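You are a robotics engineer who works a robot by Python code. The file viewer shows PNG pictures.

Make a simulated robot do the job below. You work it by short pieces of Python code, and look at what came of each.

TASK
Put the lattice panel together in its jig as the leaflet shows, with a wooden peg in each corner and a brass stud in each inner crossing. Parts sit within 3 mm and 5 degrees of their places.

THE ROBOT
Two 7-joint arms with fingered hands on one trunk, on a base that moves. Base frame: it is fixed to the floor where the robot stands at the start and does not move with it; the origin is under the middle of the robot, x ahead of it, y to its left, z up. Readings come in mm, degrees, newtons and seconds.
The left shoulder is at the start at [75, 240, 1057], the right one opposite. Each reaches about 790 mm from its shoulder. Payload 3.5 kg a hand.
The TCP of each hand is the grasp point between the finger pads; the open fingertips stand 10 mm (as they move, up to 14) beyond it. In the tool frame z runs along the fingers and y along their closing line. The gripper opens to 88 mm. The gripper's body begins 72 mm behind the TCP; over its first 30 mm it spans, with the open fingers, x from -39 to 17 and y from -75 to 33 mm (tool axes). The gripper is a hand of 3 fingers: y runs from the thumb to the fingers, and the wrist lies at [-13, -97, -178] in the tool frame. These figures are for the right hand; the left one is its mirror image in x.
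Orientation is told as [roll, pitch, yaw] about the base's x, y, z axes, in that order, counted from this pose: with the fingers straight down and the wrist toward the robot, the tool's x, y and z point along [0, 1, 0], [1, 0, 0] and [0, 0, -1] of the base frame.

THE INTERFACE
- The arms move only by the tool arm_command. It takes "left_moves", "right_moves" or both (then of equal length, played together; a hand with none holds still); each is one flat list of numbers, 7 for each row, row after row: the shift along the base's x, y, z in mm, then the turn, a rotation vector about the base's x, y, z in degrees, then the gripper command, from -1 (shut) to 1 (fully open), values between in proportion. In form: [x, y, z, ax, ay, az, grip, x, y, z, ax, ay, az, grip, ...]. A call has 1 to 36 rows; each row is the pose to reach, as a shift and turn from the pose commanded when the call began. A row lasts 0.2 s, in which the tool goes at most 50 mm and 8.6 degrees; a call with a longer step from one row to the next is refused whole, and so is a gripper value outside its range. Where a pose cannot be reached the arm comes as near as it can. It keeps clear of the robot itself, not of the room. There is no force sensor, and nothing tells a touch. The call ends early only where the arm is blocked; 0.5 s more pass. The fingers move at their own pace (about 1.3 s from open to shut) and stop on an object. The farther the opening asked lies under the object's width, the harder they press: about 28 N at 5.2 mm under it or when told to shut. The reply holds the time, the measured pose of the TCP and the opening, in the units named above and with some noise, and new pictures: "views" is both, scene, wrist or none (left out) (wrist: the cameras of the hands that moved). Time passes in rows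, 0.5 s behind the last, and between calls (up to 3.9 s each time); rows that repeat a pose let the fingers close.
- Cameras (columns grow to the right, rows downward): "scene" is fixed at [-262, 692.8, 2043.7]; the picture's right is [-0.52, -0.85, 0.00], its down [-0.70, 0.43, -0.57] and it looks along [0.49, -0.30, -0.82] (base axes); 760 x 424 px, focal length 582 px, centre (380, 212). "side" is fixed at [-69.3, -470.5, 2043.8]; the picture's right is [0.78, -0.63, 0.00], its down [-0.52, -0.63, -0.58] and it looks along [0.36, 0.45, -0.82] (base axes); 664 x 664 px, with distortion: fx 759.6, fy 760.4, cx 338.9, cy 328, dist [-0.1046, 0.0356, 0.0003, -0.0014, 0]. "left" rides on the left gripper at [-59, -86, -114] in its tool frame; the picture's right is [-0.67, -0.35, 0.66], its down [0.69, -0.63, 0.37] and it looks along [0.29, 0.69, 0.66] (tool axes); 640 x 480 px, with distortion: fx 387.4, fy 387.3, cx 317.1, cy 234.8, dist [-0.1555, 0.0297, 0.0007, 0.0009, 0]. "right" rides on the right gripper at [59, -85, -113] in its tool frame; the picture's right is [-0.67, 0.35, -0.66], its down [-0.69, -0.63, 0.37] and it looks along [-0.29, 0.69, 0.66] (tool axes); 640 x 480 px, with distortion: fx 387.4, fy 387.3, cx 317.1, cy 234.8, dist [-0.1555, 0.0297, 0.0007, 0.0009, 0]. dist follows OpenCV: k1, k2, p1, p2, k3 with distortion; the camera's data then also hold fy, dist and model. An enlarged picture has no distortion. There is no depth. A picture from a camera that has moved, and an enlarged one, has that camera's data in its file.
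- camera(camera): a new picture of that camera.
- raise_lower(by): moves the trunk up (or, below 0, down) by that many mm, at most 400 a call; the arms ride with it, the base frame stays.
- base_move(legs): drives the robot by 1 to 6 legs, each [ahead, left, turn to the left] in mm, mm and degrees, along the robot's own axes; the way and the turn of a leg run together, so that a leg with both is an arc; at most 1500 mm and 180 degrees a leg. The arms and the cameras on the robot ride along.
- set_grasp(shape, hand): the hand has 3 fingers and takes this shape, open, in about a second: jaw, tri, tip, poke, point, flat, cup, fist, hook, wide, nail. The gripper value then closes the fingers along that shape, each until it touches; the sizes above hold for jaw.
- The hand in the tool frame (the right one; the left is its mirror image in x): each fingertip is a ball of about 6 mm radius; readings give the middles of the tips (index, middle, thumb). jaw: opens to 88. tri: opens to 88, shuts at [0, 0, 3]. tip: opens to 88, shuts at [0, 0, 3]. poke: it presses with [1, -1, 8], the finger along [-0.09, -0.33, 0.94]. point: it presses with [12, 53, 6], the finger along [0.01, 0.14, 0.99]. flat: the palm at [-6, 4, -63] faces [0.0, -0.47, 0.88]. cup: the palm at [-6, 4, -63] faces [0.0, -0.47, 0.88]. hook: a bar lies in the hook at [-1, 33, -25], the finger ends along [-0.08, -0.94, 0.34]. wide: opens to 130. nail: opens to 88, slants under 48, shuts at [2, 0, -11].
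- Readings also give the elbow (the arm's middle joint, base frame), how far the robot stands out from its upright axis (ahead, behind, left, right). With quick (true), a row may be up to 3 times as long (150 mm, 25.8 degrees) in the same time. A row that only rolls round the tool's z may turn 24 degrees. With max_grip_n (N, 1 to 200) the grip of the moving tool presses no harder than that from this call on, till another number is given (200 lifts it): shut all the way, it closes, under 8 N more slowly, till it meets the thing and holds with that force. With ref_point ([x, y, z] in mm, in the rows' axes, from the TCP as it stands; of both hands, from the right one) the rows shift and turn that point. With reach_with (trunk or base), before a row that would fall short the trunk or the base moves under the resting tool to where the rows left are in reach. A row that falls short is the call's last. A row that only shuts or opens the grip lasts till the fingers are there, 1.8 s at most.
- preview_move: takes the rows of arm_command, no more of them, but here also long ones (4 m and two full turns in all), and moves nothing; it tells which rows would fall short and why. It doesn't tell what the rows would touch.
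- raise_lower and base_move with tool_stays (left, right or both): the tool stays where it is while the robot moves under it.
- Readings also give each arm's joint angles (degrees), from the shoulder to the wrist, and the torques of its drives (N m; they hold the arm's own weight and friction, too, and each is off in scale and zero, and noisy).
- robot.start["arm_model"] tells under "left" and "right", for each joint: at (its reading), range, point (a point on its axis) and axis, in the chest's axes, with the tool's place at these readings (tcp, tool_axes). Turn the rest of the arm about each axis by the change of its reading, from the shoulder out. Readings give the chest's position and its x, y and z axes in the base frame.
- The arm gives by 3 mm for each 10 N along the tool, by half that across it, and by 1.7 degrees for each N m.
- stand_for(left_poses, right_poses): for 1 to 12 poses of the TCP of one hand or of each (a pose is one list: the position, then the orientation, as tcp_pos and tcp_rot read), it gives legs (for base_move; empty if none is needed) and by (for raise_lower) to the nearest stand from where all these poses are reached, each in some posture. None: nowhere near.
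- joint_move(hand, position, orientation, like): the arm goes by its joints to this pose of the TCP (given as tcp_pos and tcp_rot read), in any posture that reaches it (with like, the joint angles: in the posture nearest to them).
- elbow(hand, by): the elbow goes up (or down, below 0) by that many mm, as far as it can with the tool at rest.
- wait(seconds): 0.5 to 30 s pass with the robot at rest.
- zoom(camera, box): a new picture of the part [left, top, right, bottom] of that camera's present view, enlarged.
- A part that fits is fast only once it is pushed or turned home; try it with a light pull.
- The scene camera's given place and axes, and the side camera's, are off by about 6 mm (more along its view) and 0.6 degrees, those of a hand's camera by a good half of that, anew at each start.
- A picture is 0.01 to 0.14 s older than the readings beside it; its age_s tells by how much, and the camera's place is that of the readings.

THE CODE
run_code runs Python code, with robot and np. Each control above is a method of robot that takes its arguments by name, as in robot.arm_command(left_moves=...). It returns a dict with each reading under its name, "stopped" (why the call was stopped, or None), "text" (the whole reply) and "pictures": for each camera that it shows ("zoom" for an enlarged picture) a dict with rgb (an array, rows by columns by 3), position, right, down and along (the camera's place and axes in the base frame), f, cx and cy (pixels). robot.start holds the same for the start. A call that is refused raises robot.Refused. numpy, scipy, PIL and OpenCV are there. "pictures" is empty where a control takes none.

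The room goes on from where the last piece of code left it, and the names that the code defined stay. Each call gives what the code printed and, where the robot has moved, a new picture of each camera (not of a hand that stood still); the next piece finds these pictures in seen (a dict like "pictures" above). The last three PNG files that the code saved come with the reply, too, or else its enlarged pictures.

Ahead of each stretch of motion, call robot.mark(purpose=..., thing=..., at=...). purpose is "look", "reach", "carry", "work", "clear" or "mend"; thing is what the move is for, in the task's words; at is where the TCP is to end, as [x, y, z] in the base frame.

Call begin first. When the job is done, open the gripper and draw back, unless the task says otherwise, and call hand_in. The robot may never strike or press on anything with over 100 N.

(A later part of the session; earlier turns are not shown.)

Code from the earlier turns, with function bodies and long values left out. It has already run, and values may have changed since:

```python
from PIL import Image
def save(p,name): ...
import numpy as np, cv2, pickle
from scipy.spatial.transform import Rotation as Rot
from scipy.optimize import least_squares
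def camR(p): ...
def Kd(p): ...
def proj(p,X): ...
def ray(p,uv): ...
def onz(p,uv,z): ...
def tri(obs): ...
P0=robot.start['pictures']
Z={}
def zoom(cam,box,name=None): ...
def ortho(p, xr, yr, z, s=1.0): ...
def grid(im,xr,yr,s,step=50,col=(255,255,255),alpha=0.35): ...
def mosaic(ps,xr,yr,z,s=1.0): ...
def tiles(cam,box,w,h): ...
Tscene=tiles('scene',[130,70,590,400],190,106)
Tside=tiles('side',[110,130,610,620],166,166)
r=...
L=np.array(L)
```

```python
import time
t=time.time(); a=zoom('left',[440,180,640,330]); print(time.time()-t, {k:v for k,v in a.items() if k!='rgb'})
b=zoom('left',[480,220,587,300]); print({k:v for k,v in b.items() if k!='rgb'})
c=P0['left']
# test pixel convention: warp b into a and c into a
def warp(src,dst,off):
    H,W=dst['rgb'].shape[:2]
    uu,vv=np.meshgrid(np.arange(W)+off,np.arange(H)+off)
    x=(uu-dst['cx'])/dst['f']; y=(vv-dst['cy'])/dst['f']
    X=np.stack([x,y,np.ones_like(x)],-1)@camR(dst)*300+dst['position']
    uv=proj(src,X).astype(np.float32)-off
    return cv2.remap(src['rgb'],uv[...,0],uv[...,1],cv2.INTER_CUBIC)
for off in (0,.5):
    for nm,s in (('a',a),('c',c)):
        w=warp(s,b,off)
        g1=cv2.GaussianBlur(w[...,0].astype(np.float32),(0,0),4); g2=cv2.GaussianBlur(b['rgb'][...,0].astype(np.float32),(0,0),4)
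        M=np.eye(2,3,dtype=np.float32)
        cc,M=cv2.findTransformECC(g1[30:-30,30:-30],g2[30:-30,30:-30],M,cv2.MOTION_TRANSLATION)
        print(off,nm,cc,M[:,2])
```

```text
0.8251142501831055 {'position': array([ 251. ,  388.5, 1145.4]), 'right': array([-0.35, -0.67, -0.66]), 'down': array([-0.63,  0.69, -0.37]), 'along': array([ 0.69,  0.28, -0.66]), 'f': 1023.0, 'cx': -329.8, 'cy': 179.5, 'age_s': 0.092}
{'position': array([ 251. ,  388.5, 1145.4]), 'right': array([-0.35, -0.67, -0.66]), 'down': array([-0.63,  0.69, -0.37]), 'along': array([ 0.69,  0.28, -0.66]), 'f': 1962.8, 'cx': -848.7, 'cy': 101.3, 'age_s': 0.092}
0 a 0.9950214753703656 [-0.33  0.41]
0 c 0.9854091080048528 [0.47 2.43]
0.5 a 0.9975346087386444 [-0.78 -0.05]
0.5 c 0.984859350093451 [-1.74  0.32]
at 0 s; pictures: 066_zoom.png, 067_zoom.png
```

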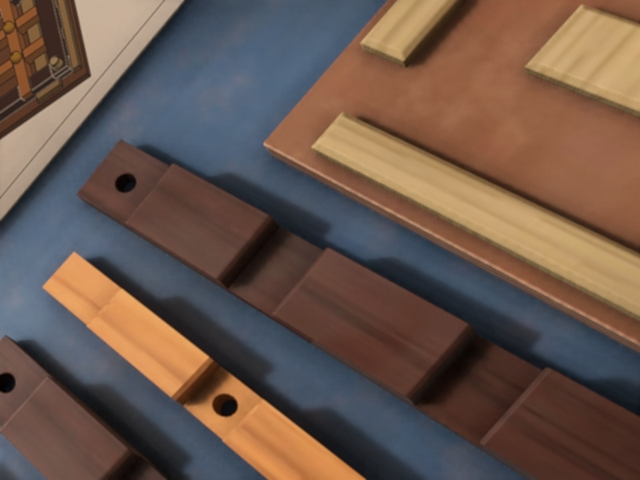

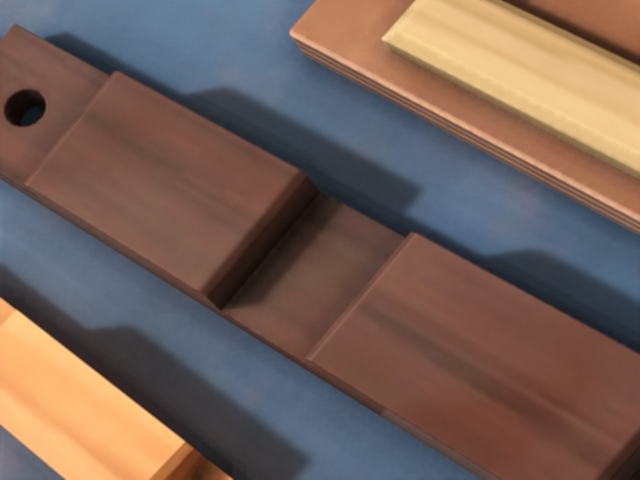

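```python
OFF=0.5
def stitch(ps,f):
    b=np.array([[(0-p['cx'])/p['f'],(0-p['cy'])/p['f'],(p['rgb'].shape[1]-p['cx'])/p['f'],(p['rgb'].shape[0]-p['cy'])/p['f']] for p in ps])
    x0,y0=b[:,:2].min(0); x1,y1=b[:,2:].max(0)
    W=int((x1-x0)*f); H=int((y1-y0)*f); cx=-x0*f; cy=-y0*f
    acc=np.zeros((H,W,3),np.float32); ws=np.zeros((H,W),np.float32)
    for p in ps:
        k=f/p['f']; h,w=p['rgb'].shape[:2]
        M=np.array([[k,0,(0.5-p['cx'])*k+cx-0.5],[0,k,(0.5-p['cy'])*k+cy-0.5]])
        wt=np.minimum.outer(np.minimum(np.arange(h),np.arange(h)[::-1]),np.minimum(np.arange(w),np.arange(w)[::-1])).astype(np.float32)
        wt=np.clip(wt-2,0,40)
        im=cv2.warpAffine(p['rgb'].astype(np.float32),M,(W,H),flags=cv2.INTER_CUBIC); ww=cv2.warpAffine(wt,M,(W,H))
        acc+=im*ww[...,None]; ws+=ww
    out=np.clip(acc/np.maximum(ws,1e-3)[...,None],0,255).astype(np.uint8)
    p=ps[0]
    return dict(rgb=out,valid=ws>1,position=np.array(p['position']),right=p['right'],down=p['down'],along=p['along'],f=f,cx=cx,cy=cy)
def bigview(cam,box=None,k=3.2,f=None):
    H,W=P0[cam]['rgb'].shape[:2]
    if box is None: box=[0,0,W,H]
    w=int(W/k); h=int(H/k)
    nx=max(1,int(np.ceil((box[2]-box[0]-w)/(w*0.95)))+1); ny=max(1,int(np.ceil((box[3]-box[1]-h)/(h*0.95)))+1)
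    ps=[]
    for y in np.linspace(box[1],max(box[1],box[3]-h),ny):
        for x in np.linspace(box[0],max(box[0],box[2]-w),nx):
            x0=int(min(x,W-w)); y0=int(min(y,H-h))
            ps.append(zoom(cam,[x0,y0,x0+w,y0+h]))
    v=stitch(ps,f or float(np.median([p['f'] for p in ps])))
    v['cam']=cam
    return v
V={}
V['scene0']=stitch(Tscene,2200.); V['scene0']['cam']='scene'
V['side0']=stitch(Tside,2800.); V['side0']['cam']='side'
V['L0']=bigview('left',[200,80,640,480]); V['R0']=bigview('right',[0,0,400,450])
for k in V: print(k,V[k]['rgb'].shape)
def o2w(c,r): return np.array([870-(r+.5)/1.2,850-(c+.5)/1.2,745.])
raw={'scene0':{'LD1-':(634,769),'LD2+':(454,481),'CD1+':(392,487),'LL2+':(335,527),'LL20':(351,610),'LL2-':(368,693),'LL1-':(551,720),'CD2+':(104,299),'CD2-':(355,254),'CL1+':(1154,491),'CL1-':(1170,575),'CL2+':(1249,478),'CL2-':(1294,550),'CL3-':(968,275),'P1':(1074,323),'P2':(1128,313),'P3':(1228,239),'P4':(1282,229)},
'side0':{'LD1+':(563,465),'LD2+':(454,506),'CD1+':(382,514),'LL2+':(337,552),'CD2+':(97,331),'CL1+':(1136,518),'CL1-':(1153,600),'CL2+':(1230,505),'CL2-':(1275,576),'CL3+':(935,224),'CL3-':(950,307),'P1':(1042,357),'P2':(1095,346),'P3':(1192,273),'P4':(1245,264)},
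'L0':{'LD1+':(559,470),'LD2+':(451,511),'CD1+':(385,517),'LL2+':(336,555),'LL20':(351,636),'LL1+':(521,581),'LL10':(533,662),'CD2-':(349,288)},
'R0':{'P2':(1105,342),'P3':(1203,268),'P4':(1256,259)}}
def fitcircle(p,X,r0,dr=2.0,s=8.0,sign=0):
    R=r0+5
    im,m=ortho(p,(X[0]-R,X[0]+R),(X[1]-R,X[1]+R),X[2],s)
    g=cv2.GaussianBlur(np.log(im.astype(np.float32)+15),(0,0),1.5)
    c=np.array([R*s-.5,R*s-.5]); r=r0*s
    th=np.linspace(0,2*np.pi,48,endpoint=False); n=np.c_[np.cos(th),np.sin(th)]
    for it,d in enumerate((dr,dr*.7,dr*.4,dr*.3)):
        t=np.arange(-d*s,d*s+.01,.5)
        pts=(c+n[:,None,:]*(r+t)[None,:,None]).astype(np.float32)
        pr=cv2.remap(g,pts[...,0],pts[...,1],cv2.INTER_LINEAR)
        gr=np.gradient(pr,axis=1)
        gr=np.linalg.norm(gr,axis=2) if sign==0 else sign*gr.sum(2)
        q=c+n*(r+t[gr.argmax(1)])[:,None]
        sol=least_squares(lambda a:np.linalg.norm(q-a[:2],axis=1)-a[2],[c[0],c[1],r],loss='cauchy',f_scale=1.0)
        c=sol.x[:2]; r=sol.x[2]
    vis=im.copy(); cv2.circle(vis,(int(c[0]*16),int(c[1]*16)),int(r*16),(0,255,0),1,cv2.LINE_AA,4)
    return np.array([X[0]+R-(c[1]+.5)/s,X[1]+R-(c[0]+.5)/s,X[2]]),r/s,np.median(np.abs(sol.fun))/s,vis
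OBS=[];viss=[]
for vn,d in raw.items():
    for k,cr in d.items():
        X,r,e,vis=fitcircle(V[vn],o2w(*cr),10 if k[0]=='P' else 4.3,sign=0 if k[0]=='P' else 1)
        OBS.append((vn,k,proj(V[vn],X))); viss.append(cv2.resize(vis,(120,120))); print(vn,k,X,round(r,2),round(e,2))
while len(viss)%11: viss.append(viss[0]*0)
Image.fromarray(np.vstack([np.hstack(viss[i:i+11]) for i in range(0,len(viss),11)])).save('a.png')
```

```text
scene0 (1337, 2009, 3)
side0 (2041, 2117, 3)
L0 (1354, 1467, 3)
R0 (1515, 1332, 3)
scene0 LD1- [228.46 321.23 745.  ] 4.15 0.08
scene0 LD2+ [468.85 471.45 745.  ] 4.1 0.07
scene0 CD1+ [463.37 522.96 745.  ] 4.19 0.07
scene0 LL2+ [430.1  569.79 745.  ] 3.99 0.07
scene0 LL20 [361.07 556.26 745.  ] 4.06 0.04
scene0 LL2- [291.96 542.83 745.  ] 4.1 0.06
scene0 LL1- [269.55 390.75 745.  ] 4.06 0.1
scene0 CD2+ [619.55 762.45 745.  ] 4.14 0.09
scene0 CD2- [657.66 553.74 745.  ] 4.15 0.04
scene0 CL1+ [ 460.21 -112.12  745.  ] 3.99 0.09
scene0 CL1- [ 390.62 -125.14  745.  ] 4.04 0.07
scene0 CL2+ [ 470.94 -191.31  745.  ] 3.96 0.08
scene0 CL2- [ 410.8 -228.4  745. ] 3.94 0.09
scene0 CL3- [640.35  42.9  745.  ] 3.94 0.06
scene0 P1 [600.12 -45.69 745.  ] 9.69 0.13
scene0 P2 [608.41 -90.97 745.  ] 9.65 0.07
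scene0 P3 [ 670.5  -173.77  745.  ] 9.65 0.15
scene0 P4 [ 678.78 -219.18  745.  ] 9.69 0.18
side0 LD1+ [482.11 379.79 745.  ] 4.22 0.03
side0 LD2+ [447.94 470.67 745.  ] 4.15 0.04
side0 CD1+ [441.23 530.68 745.  ] 4.22 0.04
side0 LL2+ [409.87 568.18 745.  ] 4.01 0.04
side0 CD2+ [594.19 768.2  745.  ] 4.1 0.08
side0 CL1+ [438.4  -97.42 745.  ] 4.15 0.04
side0 CL1- [ 369.96 -110.99  745.  ] 4.15 0.04
side0 CL2+ [ 448.99 -175.55  745.  ] 4.18 0.03
side0 CL2- [ 390.06 -212.74  745.  ] 4.2 0.03
side0 CL3+ [683.01  69.67 745.  ] 4.13 0.06
side0 CL3- [614.36  57.24 745.  ] 4.13 0.04
side0 P1 [573.02 -18.28 745.  ] 9.43 0.1
side0 P2 [581.19 -62.87 745.  ] 9.45 0.09
side0 P3 [ 642.04 -143.82  745.  ] 9.46 0.06
side0 P4 [ 650.13 -188.35  745.  ] 9.48 0.05
L0 LD1+ [476.68 383.89 745.  ] 4.0 0.04
L0 LD2+ [443.33 473.51 745.  ] 3.97 0.04
L0 CD1+ [437.5  528.31 745.  ] 4.14 0.04
L0 LL2+ [406.17 569.63 745.  ] 3.75 0.04
L0 LL20 [339.12 556.67 745.  ] 3.9 0.04
L0 LL1+ [385.06 415.08 745.  ] 3.9 0.03
L0 LL10 [317.46 404.99 745.  ] 3.96 0.05
L0 CD2- [627.89 558.47 745.  ] 3.72 0.09
R0 P2 [585.6  -72.01 745.  ] 9.59 0.07
R0 P3 [ 646.45 -153.38  745.  ] 9.52 0.06
R0 P4 [ 654.52 -198.06  745.  ] 9.53 0.09
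at 0 s; pictures: a.png
```

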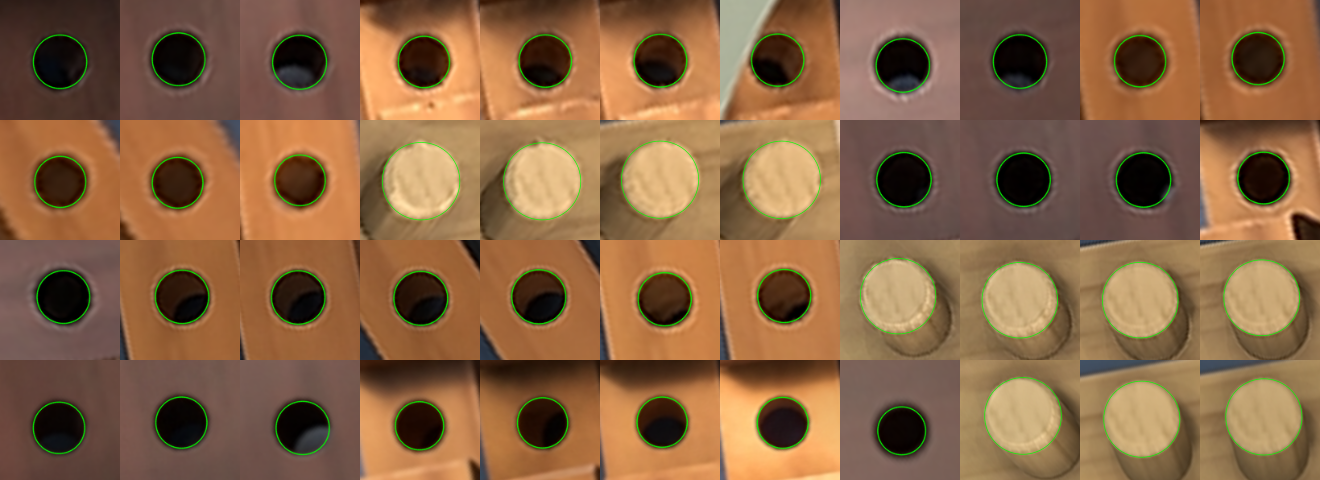

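```python
PR={}; SG={}; X={}
def addp(n,val,sig):
    val=np.atleast_1d(np.array(val,float)); X[n]=val.copy(); PR[n]=val.copy(); SG[n]=np.broadcast_to(np.array(sig,float),val.shape).copy()
for c in ('scene','side'): addp('cam_'+c,np.zeros(6),[4,4,8,.45,.45,.45])
for c in ('left','right'): addp('cam_'+c,np.zeros(6),[2.5,2.5,3,.25,.25,.25])
addp('zt',730,30); addp('T',16,4); addp('s',70,3); addp('zp',770,30)
def corr(v,x=None,vn=None):
    x=X if x is None else x
    R=camR(v); d=x['cam_'+v['cam']]
    if vn is not None and 'v_'+vn in x: d=d+x['v_'+vn]
    R2=Rot.from_rotvec(np.radians(d[3:])).as_matrix().T@R
    o={k:v[k] for k in v}
    o['position']=np.array(v['position'])+d[:3]@R; o['right'],o['down'],o['along']=R2
    return o
def cv_(vn,x=None): return corr(V[vn],x,vn)
init={'LD1':(345,357,11),'LD2':(310,450,9),'CD1':(335,508,10),'LL1':(317,405,8),'LL2':(340,557,11),'CD2':(612,662,100),'CL1':(405,-105,11),'CL2':(420,-195,32),'CL3':(650,62,10)}
for k,v in init.items(): addp(k,v,[100,100,20])
for k,v in {'P1':(580,-30),'P2':(590,-70),'P3':(650,-150),'P4':(655,-200)}.items(): addp(k,v,100)
def holept(k,x):
    if k[0]=='P': return np.r_[x[k],x['zp']]
    b=k[:3]; sg={'+':1,'-':-1,'0':0}[k[3]]; t=b[:2]
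    u=sg*x['s'][0]*{'LD':2,'LL':1,'CD':1.5,'CL':.5}[t]; z=x['zt'][0]+x['T'][0]*(.5 if t[0]=='L' else 1)
    a=np.radians(x[b][2]); return np.array([x[b][0]+u*np.cos(a),x[b][1]+u*np.sin(a),z])
def solve(resf,free,loss='linear',verbose=True,fs=2.0):
    sz=[len(X[k]) for k in free]; ix=np.r_[0,np.cumsum(sz)]
    def un(v):
        x=dict(X)
        for i,k in enumerate(free): x[k]=v[ix[i]:ix[i+1]]
        return x
    pr=np.concatenate([PR[k] for k in free]); sg=np.concatenate([SG[k] for k in free])
    def f(v):
        r=resf(un(v))
        if loss=='cauchy': r=np.sign(r)*fs*np.sqrt(np.log1p((r/fs)**2))
        return np.r_[r,(v-pr)/sg]
    sol=least_squares(f,np.concatenate([X[k] for k in free]),method='lm',x_scale=np.minimum(sg,1),diff_step=None,max_nfev=30*(len(pr)+1))
    X.update(un(sol.x)); C=np.linalg.inv(sol.jac.T@sol.jac); sd=np.sqrt(np.diag(C))
    if verbose:
        for i,k in enumerate(free): print(k,X[k],'+-',sd[ix[i]:ix[i+1]])
    return sol
def res0(x):
    cs={vn:cv_(vn,x) for vn in raw}
    return np.concatenate([(proj(cs[vn],holept(k,x))-uv)/(0.3 if k[0]!='P' else 1.0) for vn,k,uv in OBS])
sol=solve(res0,list(X)); print(res0(X).reshape(-1,2).T)
```

```text
cam_scene [-1.24  1.44  1.28 -0.68  0.19 -0.25] +- [2.75 2.74 4.88 0.1  0.1  0.12]
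cam_side [ 0.17  0.64 -6.59 -0.08  0.13 -0.04] +- [2.81 2.7  4.57 0.09 0.1  0.12]
cam_left [ 1.27 -1.65  4.93  0.03 -0.2  -0.24] +- [1.84 1.93 2.22 0.15 0.13 0.12]
cam_right [ 0.28  0.04 -5.5   0.09 -0.14 -0.02] +- [2.07 2.09 2.38 0.22 0.22 0.2 ]
zt [721.46] +- [2.88]
T [19.61] +- [0.64]
s [70.18] +- [0.29]
zp [754.54] +- [2.88]
LD1 [351.49 353.89  12.26] +- [2.09 2.1  0.15]
LD2 [315.38 453.16   9.22] +- [ 7.37 43.47 17.96]
CD1 [339.49 510.09  10.09] +- [ 6.43 34.03 18.77]
LL1 [324.81 404.74   8.73] +- [2.08 2.18 0.16]
LL2 [346.46 560.44  11.26] +- [2.24 2.61 0.16]
CD2 [615.76 663.3  100.29] +- [2.83 3.15 0.16]
CL1 [ 406.05 -109.03   11.17] +- [2.21 2.09 0.21]
CL2 [ 421.49 -199.51   32.22] +- [2.31 2.27 0.2 ]
CL3 [652.16  59.4   10.25] +- [2.68 2.14 0.24]
P1 [569.39 -27.4 ] +- [2.52 2.15]
P2 [577.84 -72.1 ] +- [2.52 2.23]
P3 [ 638.06 -152.36] +- [2.76 2.33]
P4 [ 646.08 -196.53] +- [2.82 2.4 ]
[[ 0.24  0.42  0.18 -0.03 -0.14 -0.2  -0.41  0.01  0.05 -0.19  0.27 -0.05  0.03 -0.09 -0.04  0.08 -0.1  -0.31  0.23 -0.27  0.06 -0.22  0.02 -0.03
   0.16 -0.16 -0.18 -0.02  0.32  0.11  0.94 -0.19 -0.53  0.08 -0.02 -0.56  0.07  0.19  0.24 -0.01 -0.04 -0.51  0.16  0.48]
 [ 0.27 -0.31 -0.2  -0.02  0.43 -0.03 -0.17  0.   -0.09 -0.14  0.37 -0.44 -0.24  0.52  0.2  -0.29  0.07  0.21 -0.46 -0.4   0.81 -0.01  0.01  0.1
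  -0.18 -0.11  0.2   0.03 -0.03  0.    0.09  0.12 -0.03  0.02  0.03  0.13  0.03 -0.33  0.39 -0.28  0.08 -0.08 -0.05  0.15]]
at 0 s; pictures: none, as the robot has not moved
```

```python
def Rz(a):
    a=np.radians(a); return np.array([[np.cos(a),-np.sin(a),0],[np.sin(a),np.cos(a),0],[0,0,1]])
def orthoF(p,F,xr,yr,z,s=1.0):
    H=int(round((xr[1]-xr[0])*s)); W=int(round((yr[1]-yr[0])*s))
    xs=xr[1]-(np.arange(H)+.5)/s; ys=yr[1]-(np.arange(W)+.5)/s
    Xl=np.stack(np.broadcast_arrays(xs[:,None],ys[None,:],np.full((1,1),float(z))),-1)
    Xw=Xl@Rz(F[2]).T+np.array([F[0],F[1],0])
    uv=proj(p,Xw).astype(np.float32)
    return cv2.remap(p['rgb'],uv[...,0]-OFF,uv[...,1]-OFF,cv2.INTER_CUBIC,borderValue=(0,0,0))
F=(362,141,10.3)
xr=(-160,160);yr=(-190,190)
for n,vn in zip('abc',('scene0','side0','L0')):
    Image.fromarray(grid(orthoF(cv_(vn),F,xr,yr,738,3),xr,yr,3,step=20,alpha=.2)).save(n+'.png')
```

```text
at 0 s; pictures: a.png, b.png, c.png
```

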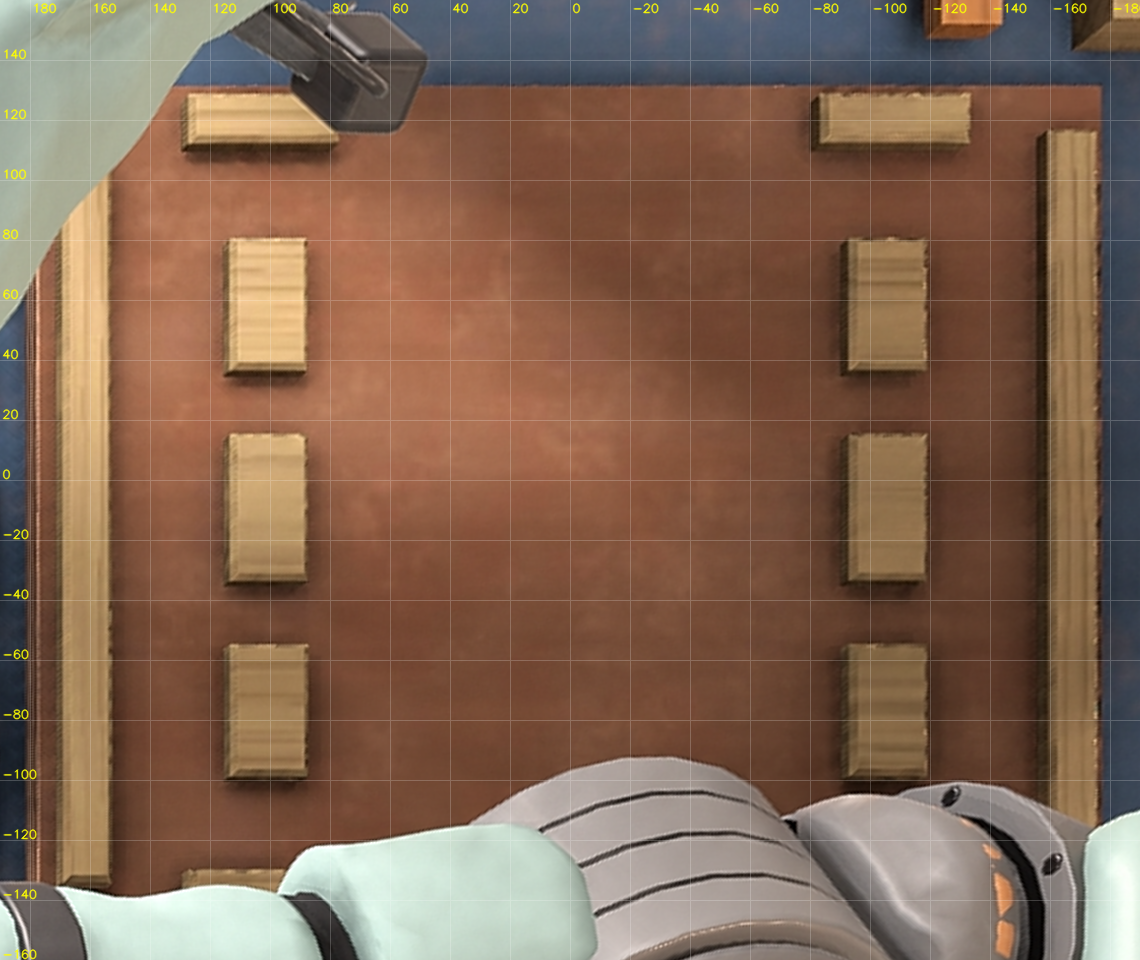

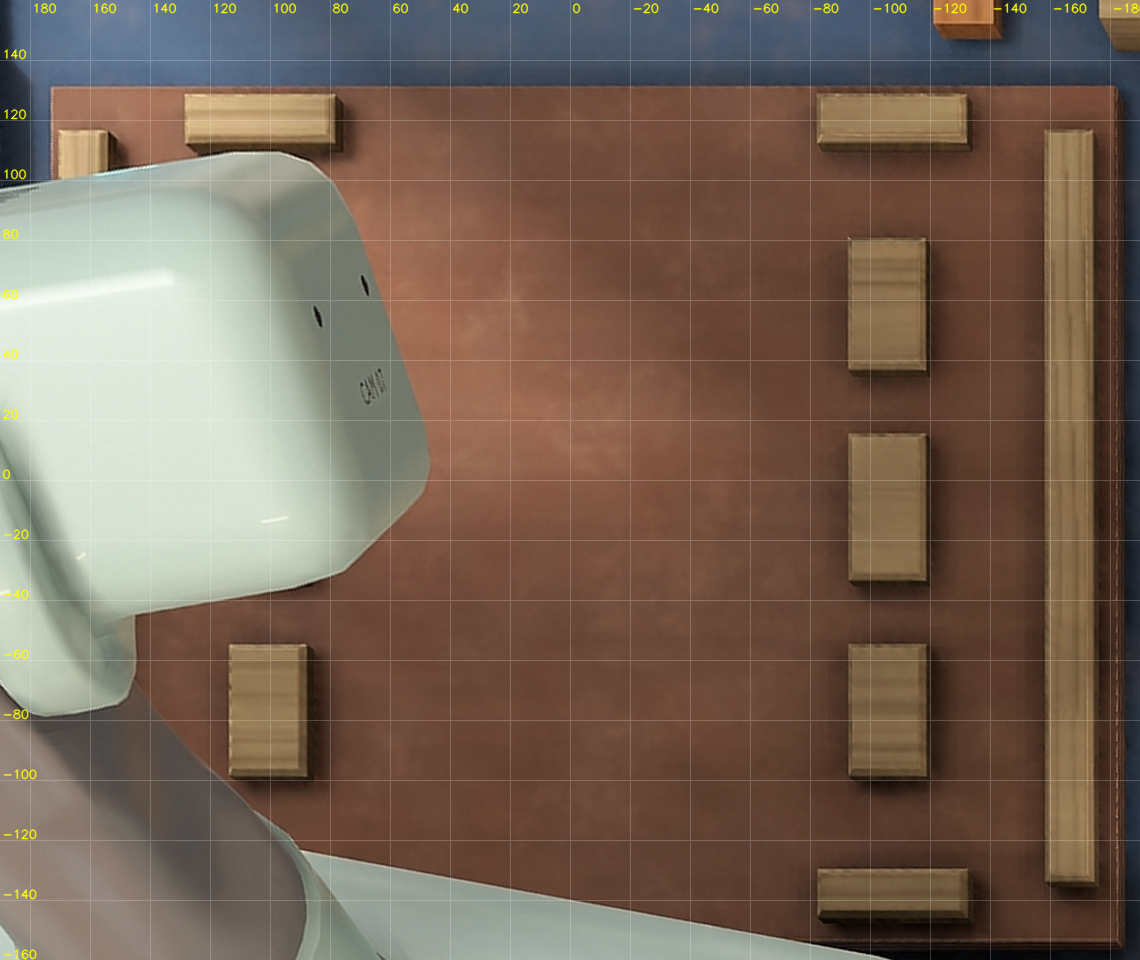

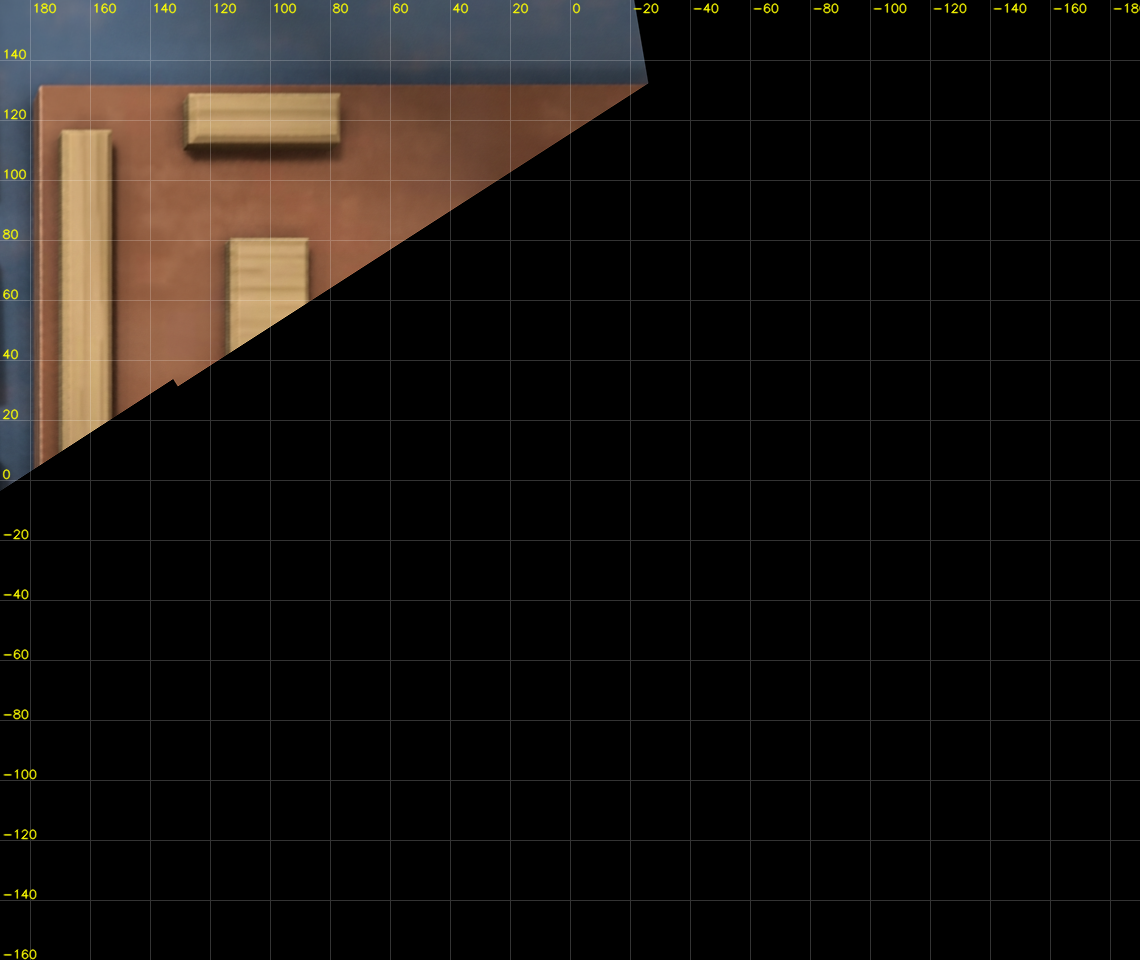

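```python
lib=r'''
# ---------- models ----------
def circ(cx,cy,z,r,n=16):
    th=np.linspace(0,2*np.pi,n,endpoint=False)
    P=np.c_[cx+r*np.cos(th),cy+r*np.sin(th),np.full(n,z)]; t=np.c_[-np.sin(th),np.cos(th),0*th]*0.3
    return np.stack([P-t,P+t],1)
def model(t,x):
    """local edges (n,2,3), kinds, boxes ; z=0 is the underside"""
    s=x['s'][0]; T=x['T'][0]; wd,wl=x['w']; rh=x['rh'][0]; E=[];Kk=[];B=[]
    def seg(a,b,k='e'): E.append([a,b]); Kk.append(k)
    def cir(*a,k='h'):
        c=circ(*a); E.extend(c); Kk.extend([k]*len(c))
    if t in('LD','LL'):
        w=(wd if t=='LD' else wl)/2; L=2*s+wd/2; lap=2*s-wd/2-.6; nh=wl/2+.6; ch=1.5
        B.append([-L,-w,0,L,w,T/2])
        for a,b in((-lap,-s-nh),(-s+nh,-nh),(nh,s-nh),(s+nh,lap)):
            B.append([a,-w,T/2,b,w,T-.0])
            for sg in(-1,1): seg([a+3,sg*w,T],[b-3,sg*w,T])
        for e in(-1,1):
            seg([e*L,-w+1.5,T/2],[e*L,w-1.5,T/2])
            for sg in(-1,1): seg([e*(lap+3),sg*w,T/2],[e*(L-1.5),sg*w,T/2])
        for u in(-s,0,s):
            for sg in(-1,1): seg([u-nh+3,sg*w,T/2],[u+nh-3,sg*w,T/2])
        for u in((-2*s,2*s) if t=='LD' else(-s,0,s)): cir(u,0,T/2,rh)
    elif t in('CD','CL'):
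        w=(wd if t=='CD' else wl)/2; L=1.5*s+wd/2; lap=1.5*s-wd/2-.6; nh=wl/2+.6
        B.append([-L,-w,T/2,L,w,T])
        for a,b in((-lap,-s/2-nh),(-s/2+nh,s/2-nh),(s/2+nh,lap)): B.append([a,-w,0,b,w,T/2])
        for sg in(-1,1):
            seg([-L+1.5,sg*w,T],[L-1.5,sg*w,T]); seg([sg*L,-w+1.5,T],[sg*L,w-1.5,T])
        for u in((-1.5*s,1.5*s) if t=='CD' else(-s/2,s/2)): cir(u,0,T,rh)
    elif t=='JG':
        c,ch,hb,yi,hwi,yo,hlo,wo,xs=x['jd']
        bl=[]
        for sy in(-1,1):
            for a,b in((-1.5*s+wd/2+c,-s/2-wl/2-c),(-s/2+wl/2+c,s/2-wl/2-c),(s/2+wl/2+c,1.5*s-wd/2-c)): bl.append((a,b,sy*yi-hwi,sy*yi+hwi))
            for sx in(-1,1):
                a,b=sorted((sx*(1.5*s+wd/2+c),sx*(1.5*s+wd/2+c+wo))); bl.append((a,b,sy*yo-hlo,sy*yo+hlo))
            a,b=sorted((sy*(2*s+wd/2+c),sy*(2*s+wd/2+c+wo))); bl.append((-xs,xs,a,b))
        for a,b,y0,y1 in bl:
            B.append([a+ch*.7,y0+ch*.7,0,b-ch*.7,y1-ch*.7,hb-ch*.4])
            for d,z,k in((0,hb-ch,'s'),(ch,hb,'t')):
                seg([a+d,y0+3,z],[a+d,y1-3,z],k+'0'); seg([b-d,y0+3,z],[b-d,y1-3,z],k+'1')
                seg([a+3,y0+d,z],[b-3,y0+d,z],k+'2'); seg([a+3,y1-d,z],[b-3,y1-d,z],k+'3')
    return np.array(E,float),Kk,np.array(B,float)
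INST={}   # name -> (type, level)
def ipose(n,x):
    t,lev=INST[n]; p=x[n]
    if lev=='free': return Rot.from_euler('ZYX',[p[5],p[4],p[3]],degrees=True).as_matrix(),p[:3]
    z=x['zt'][0]+(x['hj'][0] if lev=='jig' else 0)
    return Rz(p[2]),np.array([p[0],p[1],z])
def occluded(P,C,insts,x,extra=None):
    occ=np.zeros(len(P),bool)
    for n in insts:
        R,o=ipose(n,x); B=model(INST[n][0],x)[2]
        p=(P-o)@R; d=(C-o)@R-p; d/=np.linalg.norm(d,axis=1,keepdims=True); d[np.abs(d)<1e-9]=1e-9
        for b in B:
            t0=(b[:3]+.1-p)/d; t1=(b[3:]-.1-p)/d
            tn=np.minimum(t0,t1).max(1); tf=np.maximum(t0,t1).min(1)
            occ|=(tf>tn)&(tf>1.0)
    return occ
VI={}; MEAS={}
def gimg(vn):
    v=V[vn]
    if 'g' not in v: v['g']=cv2.GaussianBlur(np.sqrt(v['rgb'].astype(np.float32)+4),(0,0),0.9)
    return v['g']
def measure(vn,rng=1.5,step=3.0,thr=0.06,only=None):
    c=cv_(vn); g=gimg(vn); H,W=g.shape[:2]; out={}
    for n in VI[vn]:
        if only is not None and n not in only: continue
        E,Kk,_=model(INST[n][0],X); R,o=ipose(n,X); Ew=E@R.T+o
        idx=[];tt=[]
        for i,e in enumerate(E):
            if Kk[i][0] in 'st':
                nl=np.array([[-1,0,1],[1,0,1],[0,-1,1],[0,1,1]][int(Kk[i][1])])/2**.5
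                vd=c['position']-Ew[i].mean(0); vd/=np.linalg.norm(vd); dd=(R@nl)@vd
                if Kk[i][0]=='s' and dd<0.0: continue
                if Kk[i][0]=='t' and dd>=0.0: continue
            m=max(1,int(np.linalg.norm(e[1]-e[0])/step)); idx+=[i]*m; tt+=list((np.arange(m)+.5)/m)
        idx=np.array(idx);tt=np.array(tt)
        P=Ew[idx,0]+tt[:,None]*(Ew[idx,1]-Ew[idx,0]); tg=Ew[idx,1]-Ew[idx,0]; tg/=np.linalg.norm(tg,axis=1,keepdims=True)
        uv=proj(c,P); tv=proj(c,P+tg*.1)-uv; tv/=np.linalg.norm(tv,axis=1,keepdims=True)+1e-12; nv=np.c_[-tv[:,1],tv[:,0]]
        ok=(uv[:,0]>15)&(uv[:,0]<W-15)&(uv[:,1]>15)&(uv[:,1]<H-15)
        ok&=~occluded(P,c['position'],VI[vn],X)
        ui=np.clip(uv.astype(int),0,[W-1,H-1])
        if 'mask' in V[vn]: ok&=V[vn]['mask'][ui[:,1],ui[:,0]]
        sc=c['f']/((P-c['position'])@c['along'])  # px per mm
        res=[]
        for j in np.where(ok)[0]:
            r=max(2.5,rng*sc[j]); t=np.arange(-r-1,r+1.01,.25); hole=Kk[idx[j]]=='h'
            a=np.linspace(-1,1,5)*(min(1.2*sc[j],6) if not hole else .4*sc[j])
            pts=(uv[j]-OFF+t[None,:,None]*nv[j]+a[:,None,None]*tv[j]).astype(np.float32)
            pr=cv2.remap(g,pts[...,0],pts[...,1],cv2.INTER_CUBIC)
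            gr=(pr[:,4:]-pr[:,:-4]); tc=t[2:-2]
            m=np.linalg.norm(gr.mean(0),axis=1)/3**.5
            k=int((m*np.exp(-.5*(tc/(r*1.2))**2)).argmax())
            while 0<k<len(m)-1 and (m[k+1]>m[k] or m[k-1]>m[k]): k+=1 if m[k+1]>m[k-1] else -1
            if k<=0 or k>=len(m)-1 or m[k]<thr: continue
            if np.linalg.norm(gr[:,k].std(0))/3**.5>0.6*m[k]: continue
            d=tc[k]+.25*.5*(m[k-1]-m[k+1])/(m[k-1]-2*m[k]+m[k+1]-1e-9)
            res.append((j,d,m[k]))
        if len(res)<4: continue
        res=np.array(res); j=res[:,0].astype(int)
        sig=np.hypot(0.5,0.12*sc[j])*np.clip(0.25/res[:,2],1,2.5)*(1.5 if INST[n][0]=='JG' else 1)
        out[n]=dict(i=idx[j],t=tt[j],n=nv[j],q=uv[j]+res[:,1:2]*nv[j],sig=sig,sc=sc[j])
    if only is None or vn not in MEAS: MEAS[vn]=out
    else: MEAS[vn].update(out)
    return {n:len(o['i']) for n,o in out.items()}
def resE(x,views,det=False,only=None):
    cache={};mc={};out=[];D={}
    for vn in views:
        c=cv_(vn,x); Ps=[];ns=[]
        for n,m in MEAS[vn].items():
            if only is not None and n not in only: continue
            if n not in cache:
                t=INST[n][0]
                if t not in mc: mc[t]=modelE(t,x)
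                R,o=ipose(n,x); cache[n]=mc[t]@R.T+o
            Ew=cache[n][m['i']]; Ps.append(Ew[:,0]+m['t'][:,None]*(Ew[:,1]-Ew[:,0])); ns.append(n)
        if not Ps: continue
        uv=proj(c,np.concatenate(Ps)); k=0
        for n,P in zip(ns,Ps):
            m=MEAS[vn][n]; r=((uv[k:k+len(P)]-m['q'])*m['n']).sum(1); k+=len(P)
            out.append(r/m['sig']); D[(vn,n)]=r/m['sc']
    return D if det else np.concatenate(out)
_mc={}
def modelE(t,x):
    key=(t,)+tuple(np.r_[x['s'],x['T'],x['w'],x['rh'],x['jd']])
    if key not in _mc:
        if len(_mc)>2000: _mc.clear()
        _mc[key]=model(t,x)[0]
    return _mc[key]
def report(views):
    D=resE(X,views,True)
    for vn in views: print(vn,' '.join('%s:%d/%.2f'%(n,len(r),np.median(np.abs(r))) for (a,n),r in D.items() if a==vn))
def overlay(vn,name=None,crop=None,scale=1.0,dots=True):
    c=cv_(vn); im=V[vn]['rgb'].copy()
    for n in VI[vn]:
        E=modelE(INST[n][0],X); R,o=ipose(n,X); uv=proj(c,E@R.T+o)-OFF; Kk=model(INST[n][0],X)[1]
        for e,k in zip(uv,Kk):
            if k[0]!='t' and (np.abs(e)<5e3).all(): cv2.line(im,tuple((e[0]*16).astype(int)),tuple((e[1]*16).astype(int)),(0,255,255),1,cv2.LINE_AA,4)
        if dots and n in MEAS.get(vn,{}):
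            for q in MEAS[vn][n]['q']-OFF: cv2.circle(im,tuple((q*16).astype(int)),20,(0,255,0),-1,cv2.LINE_AA,4)
    if crop: im=im[crop[1]:crop[3],crop[0]:crop[2]]
    if scale!=1: im=cv2.resize(im,None,fx=scale,fy=scale,interpolation=cv2.INTER_AREA if scale<1 else cv2.INTER_CUBIC)
    if name: Image.fromarray(im).save(name)
    return im
def robotmask(vn):
    a=cv2.GaussianBlur(V[vn]['rgb'],(0,0),2).astype(float)
    mint=(a[...,1]>a[...,0]*0.99)&(a[...,1]>a[...,2]*1.0)&(a[...,1]>50)
    mint=cv2.morphologyEx(mint.astype(np.uint8),cv2.MORPH_OPEN,np.ones((9,9),np.uint8))
    bad=cv2.dilate((mint|~V[vn]['valid']).astype(np.uint8),np.ones((21,21),np.uint8))
    V[vn]['mask']=bad==0
'''
exec(lib)
addp('w',[30,20],1); addp('rh',4.1,.5); addp('hj',10,3)
addp('jd',[.7,2,9,103,13,105,25,16,125],[.5,.5,2,2,1,2,1,1,2])
c=np.array(F[:2])+Rz(F[2])[:2,:2]@[-8.6,-2.4]
addp('JG',[c[0],c[1],10.3],[50,50,10]); INST['JG']=('JG','jig')
for k in init: INST[k]=(k[:2],'table')
for vn in ('scene0','side0','L0','R0'): VI[vn]=list(init)+['JG']; robotmask(vn)
overlay('scene0','a.png',scale=.8); overlay('L0','b.png')
```

```text
at 0 s; pictures: a.png, b.png
```

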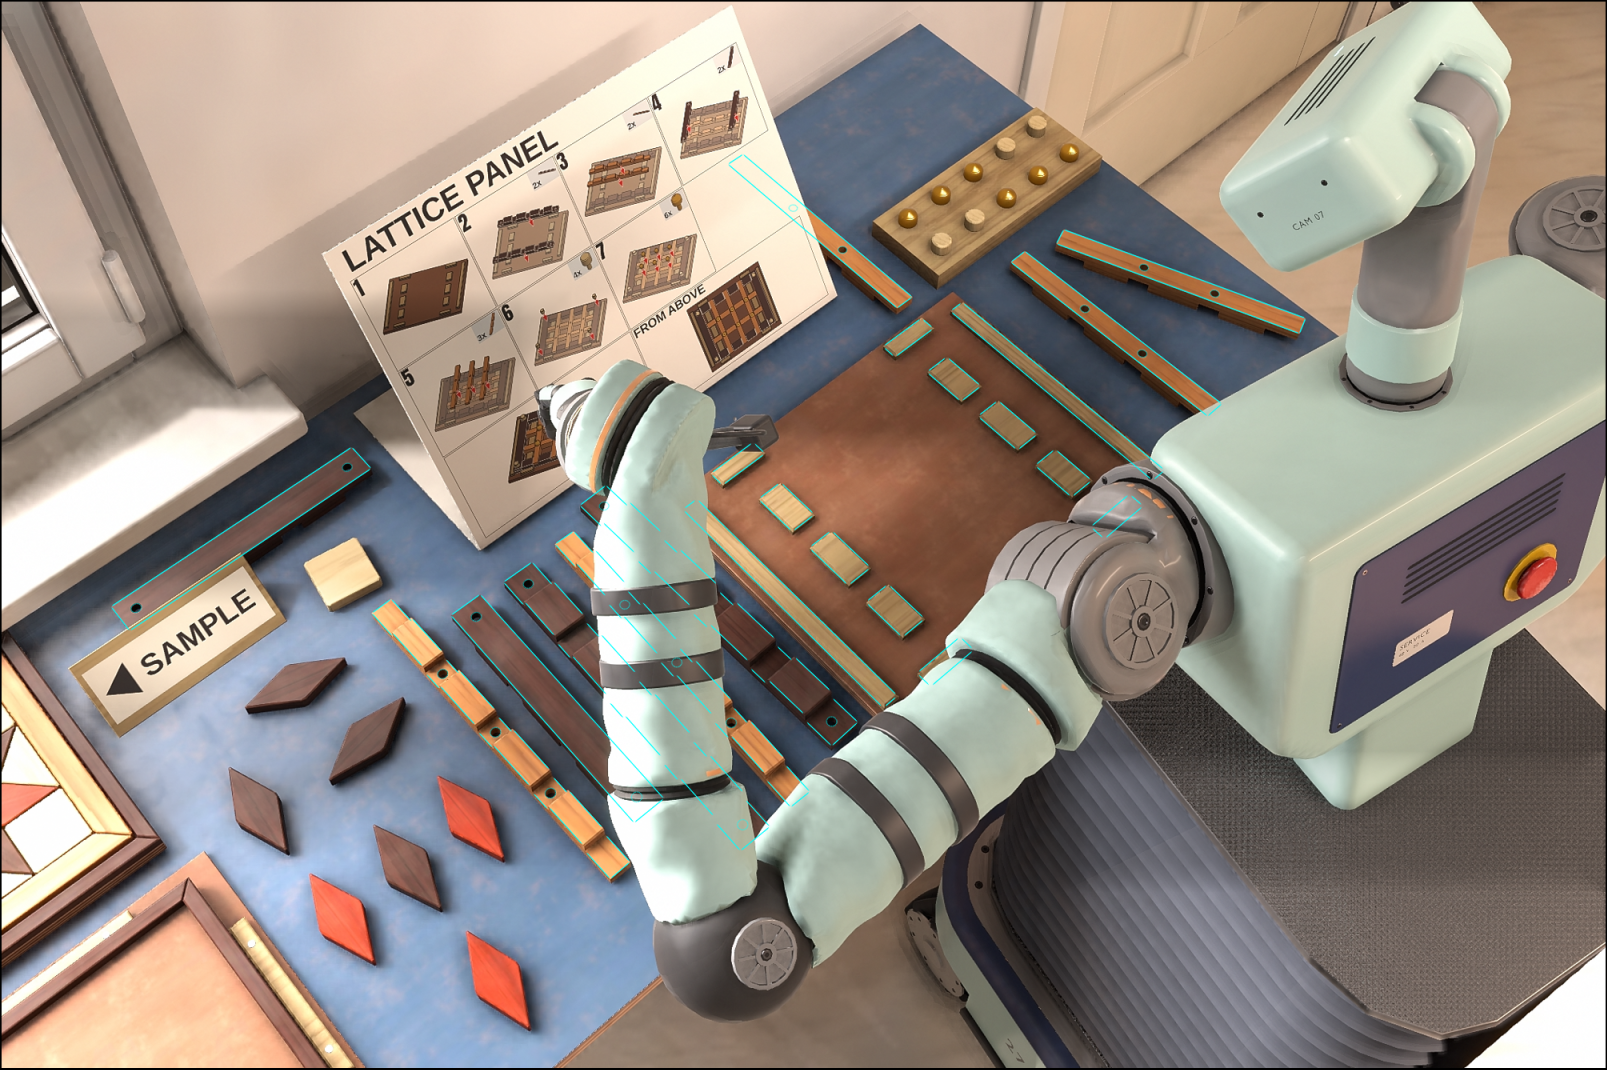

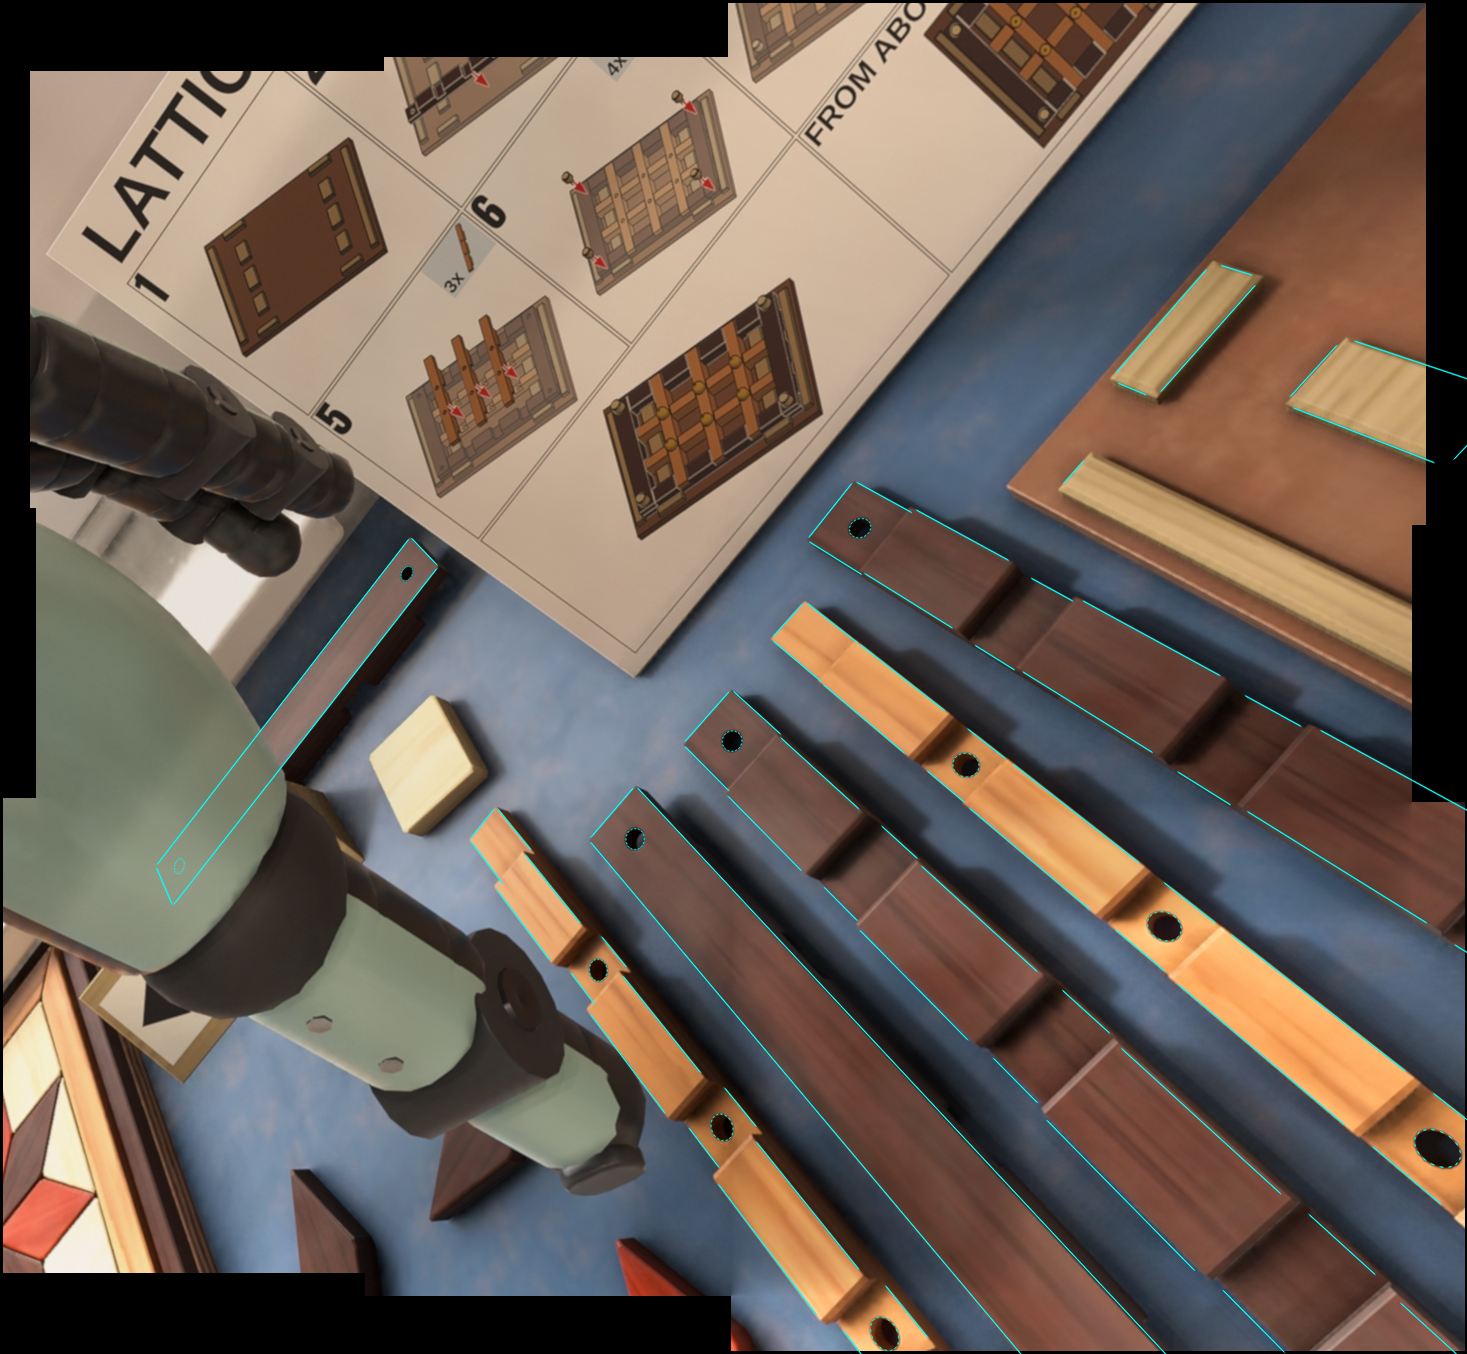

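```python
views=['scene0','side0','L0','R0']
POBS=[o for o in OBS if o[1][0]=='P']
def resP(x):
    cs={vn:cv_(vn,x) for vn in set(o[0] for o in POBS)}
    return np.concatenate([(proj(cs[vn],holept(k,x))-uv)/.5 for vn,k,uv in POBS])
t=time.time()
for rng in (3,1.5):
    for vn in views: measure(vn,rng)
    solve(lambda x:resE(x,views,only=['LD2','CD1']),['LD2','CD1'],'cauchy',False)
print(time.time()-t)
for rng in (1.5,1.0):
    for vn in views: measure(vn,rng)
    sol=solve(lambda x:np.r_[resE(x,views),resP(x)],list(X),'cauchy',rng==1.0)
    print(time.time()-t)
report(views)
overlay('side0','a.png',scale=.8); overlay('L0','b.png')
```

```text
3.340158224105835
8.178943634033203
cam_scene [-2.44  1.31  1.98 -0.66  0.18 -0.32] +- [2.31 1.78 4.1  0.02 0.07 0.1 ]
cam_side [ 1.81 -1.35 -5.75 -0.1   0.09 -0.1 ] +- [2.11 1.63 3.89 0.02 0.07 0.1 ]
cam_left [ 1.73 -2.    6.18 -0.03 -0.37 -0.21] +- [1.64 1.81 2.   0.08 0.05 0.08]
cam_right [-0.    1.21 -7.73  0.36  0.05  0.11] +- [1.79 1.83 2.09 0.1  0.12 0.09]
zt [721.16] +- [2.5]
T [20.15] +- [0.12]
s [70.18] +- [0.24]
zp [754.87] +- [2.43]
LD1 [352.56 354.73  12.4 ] +- [1.83 1.83 0.12]
LD2 [316.45 453.18   9.62] +- [1.88 1.99 0.12]
CD1 [340.28 511.06  10.04] +- [1.95 2.13 0.12]
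LL1 [326.03 405.62   8.78] +- [1.85 1.9  0.12]
LL2 [347.49 561.21  11.34] +- [2.   2.25 0.12]
CD2 [616.53 664.37 100.25] +- [2.45 2.66 0.12]
CL1 [ 407.94 -108.17   11.22] +- [1.83 1.76 0.12]
CL2 [ 423.47 -198.59   32.26] +- [1.9  1.91 0.12]
CL3 [653.69  60.56  10.31] +- [2.22 1.85 0.12]
P1 [571.07 -26.3 ] +- [2.07 1.82]
P2 [579.17 -70.61] +- [2.09 1.85]
P3 [ 639.84 -151.13] +- [2.26 2.  ]
P4 [ 647.95 -195.46] +- [2.31 2.07]
w [29.9  20.27] +- [0.1  0.07]
rh [4.16] +- [0.02]
hj [10.49] +- [1.7]
jd [  0.73   1.99   9.22 103.38  12.92 105.27  24.96  16.26 125.23] +- [0.03 0.5  1.67 0.35 0.05 0.36 0.11 0.07 0.44]
JG [354.99 137.73  10.42] +- [1.74 1.61 0.12]
12.249501466751099
scene0 LD1:111/0.07 LD2:87/0.09 CD1:158/0.06 LL1:73/0.07 LL2:221/0.05 CD2:205/0.14 CL1:186/0.04 CL2:200/0.04 CL3:113/0.06 JG:601/0.32
side0 LD1:65/0.12 LD2:85/0.08 CD1:82/0.06 LL1:46/0.05 LL2:127/0.05 CD2:177/0.10 CL1:200/0.08 CL2:200/0.05 CL3:200/0.07 JG:422/0.12
L0 LD1:131/0.05 LD2:151/0.05 CD1:158/0.05 LL1:170/0.06 LL2:167/0.09 CD2:110/0.15 JG:121/0.18
R0 CL2:78/0.08 CL3:31/0.01
at 0 s; pictures: a.png, b.png
```

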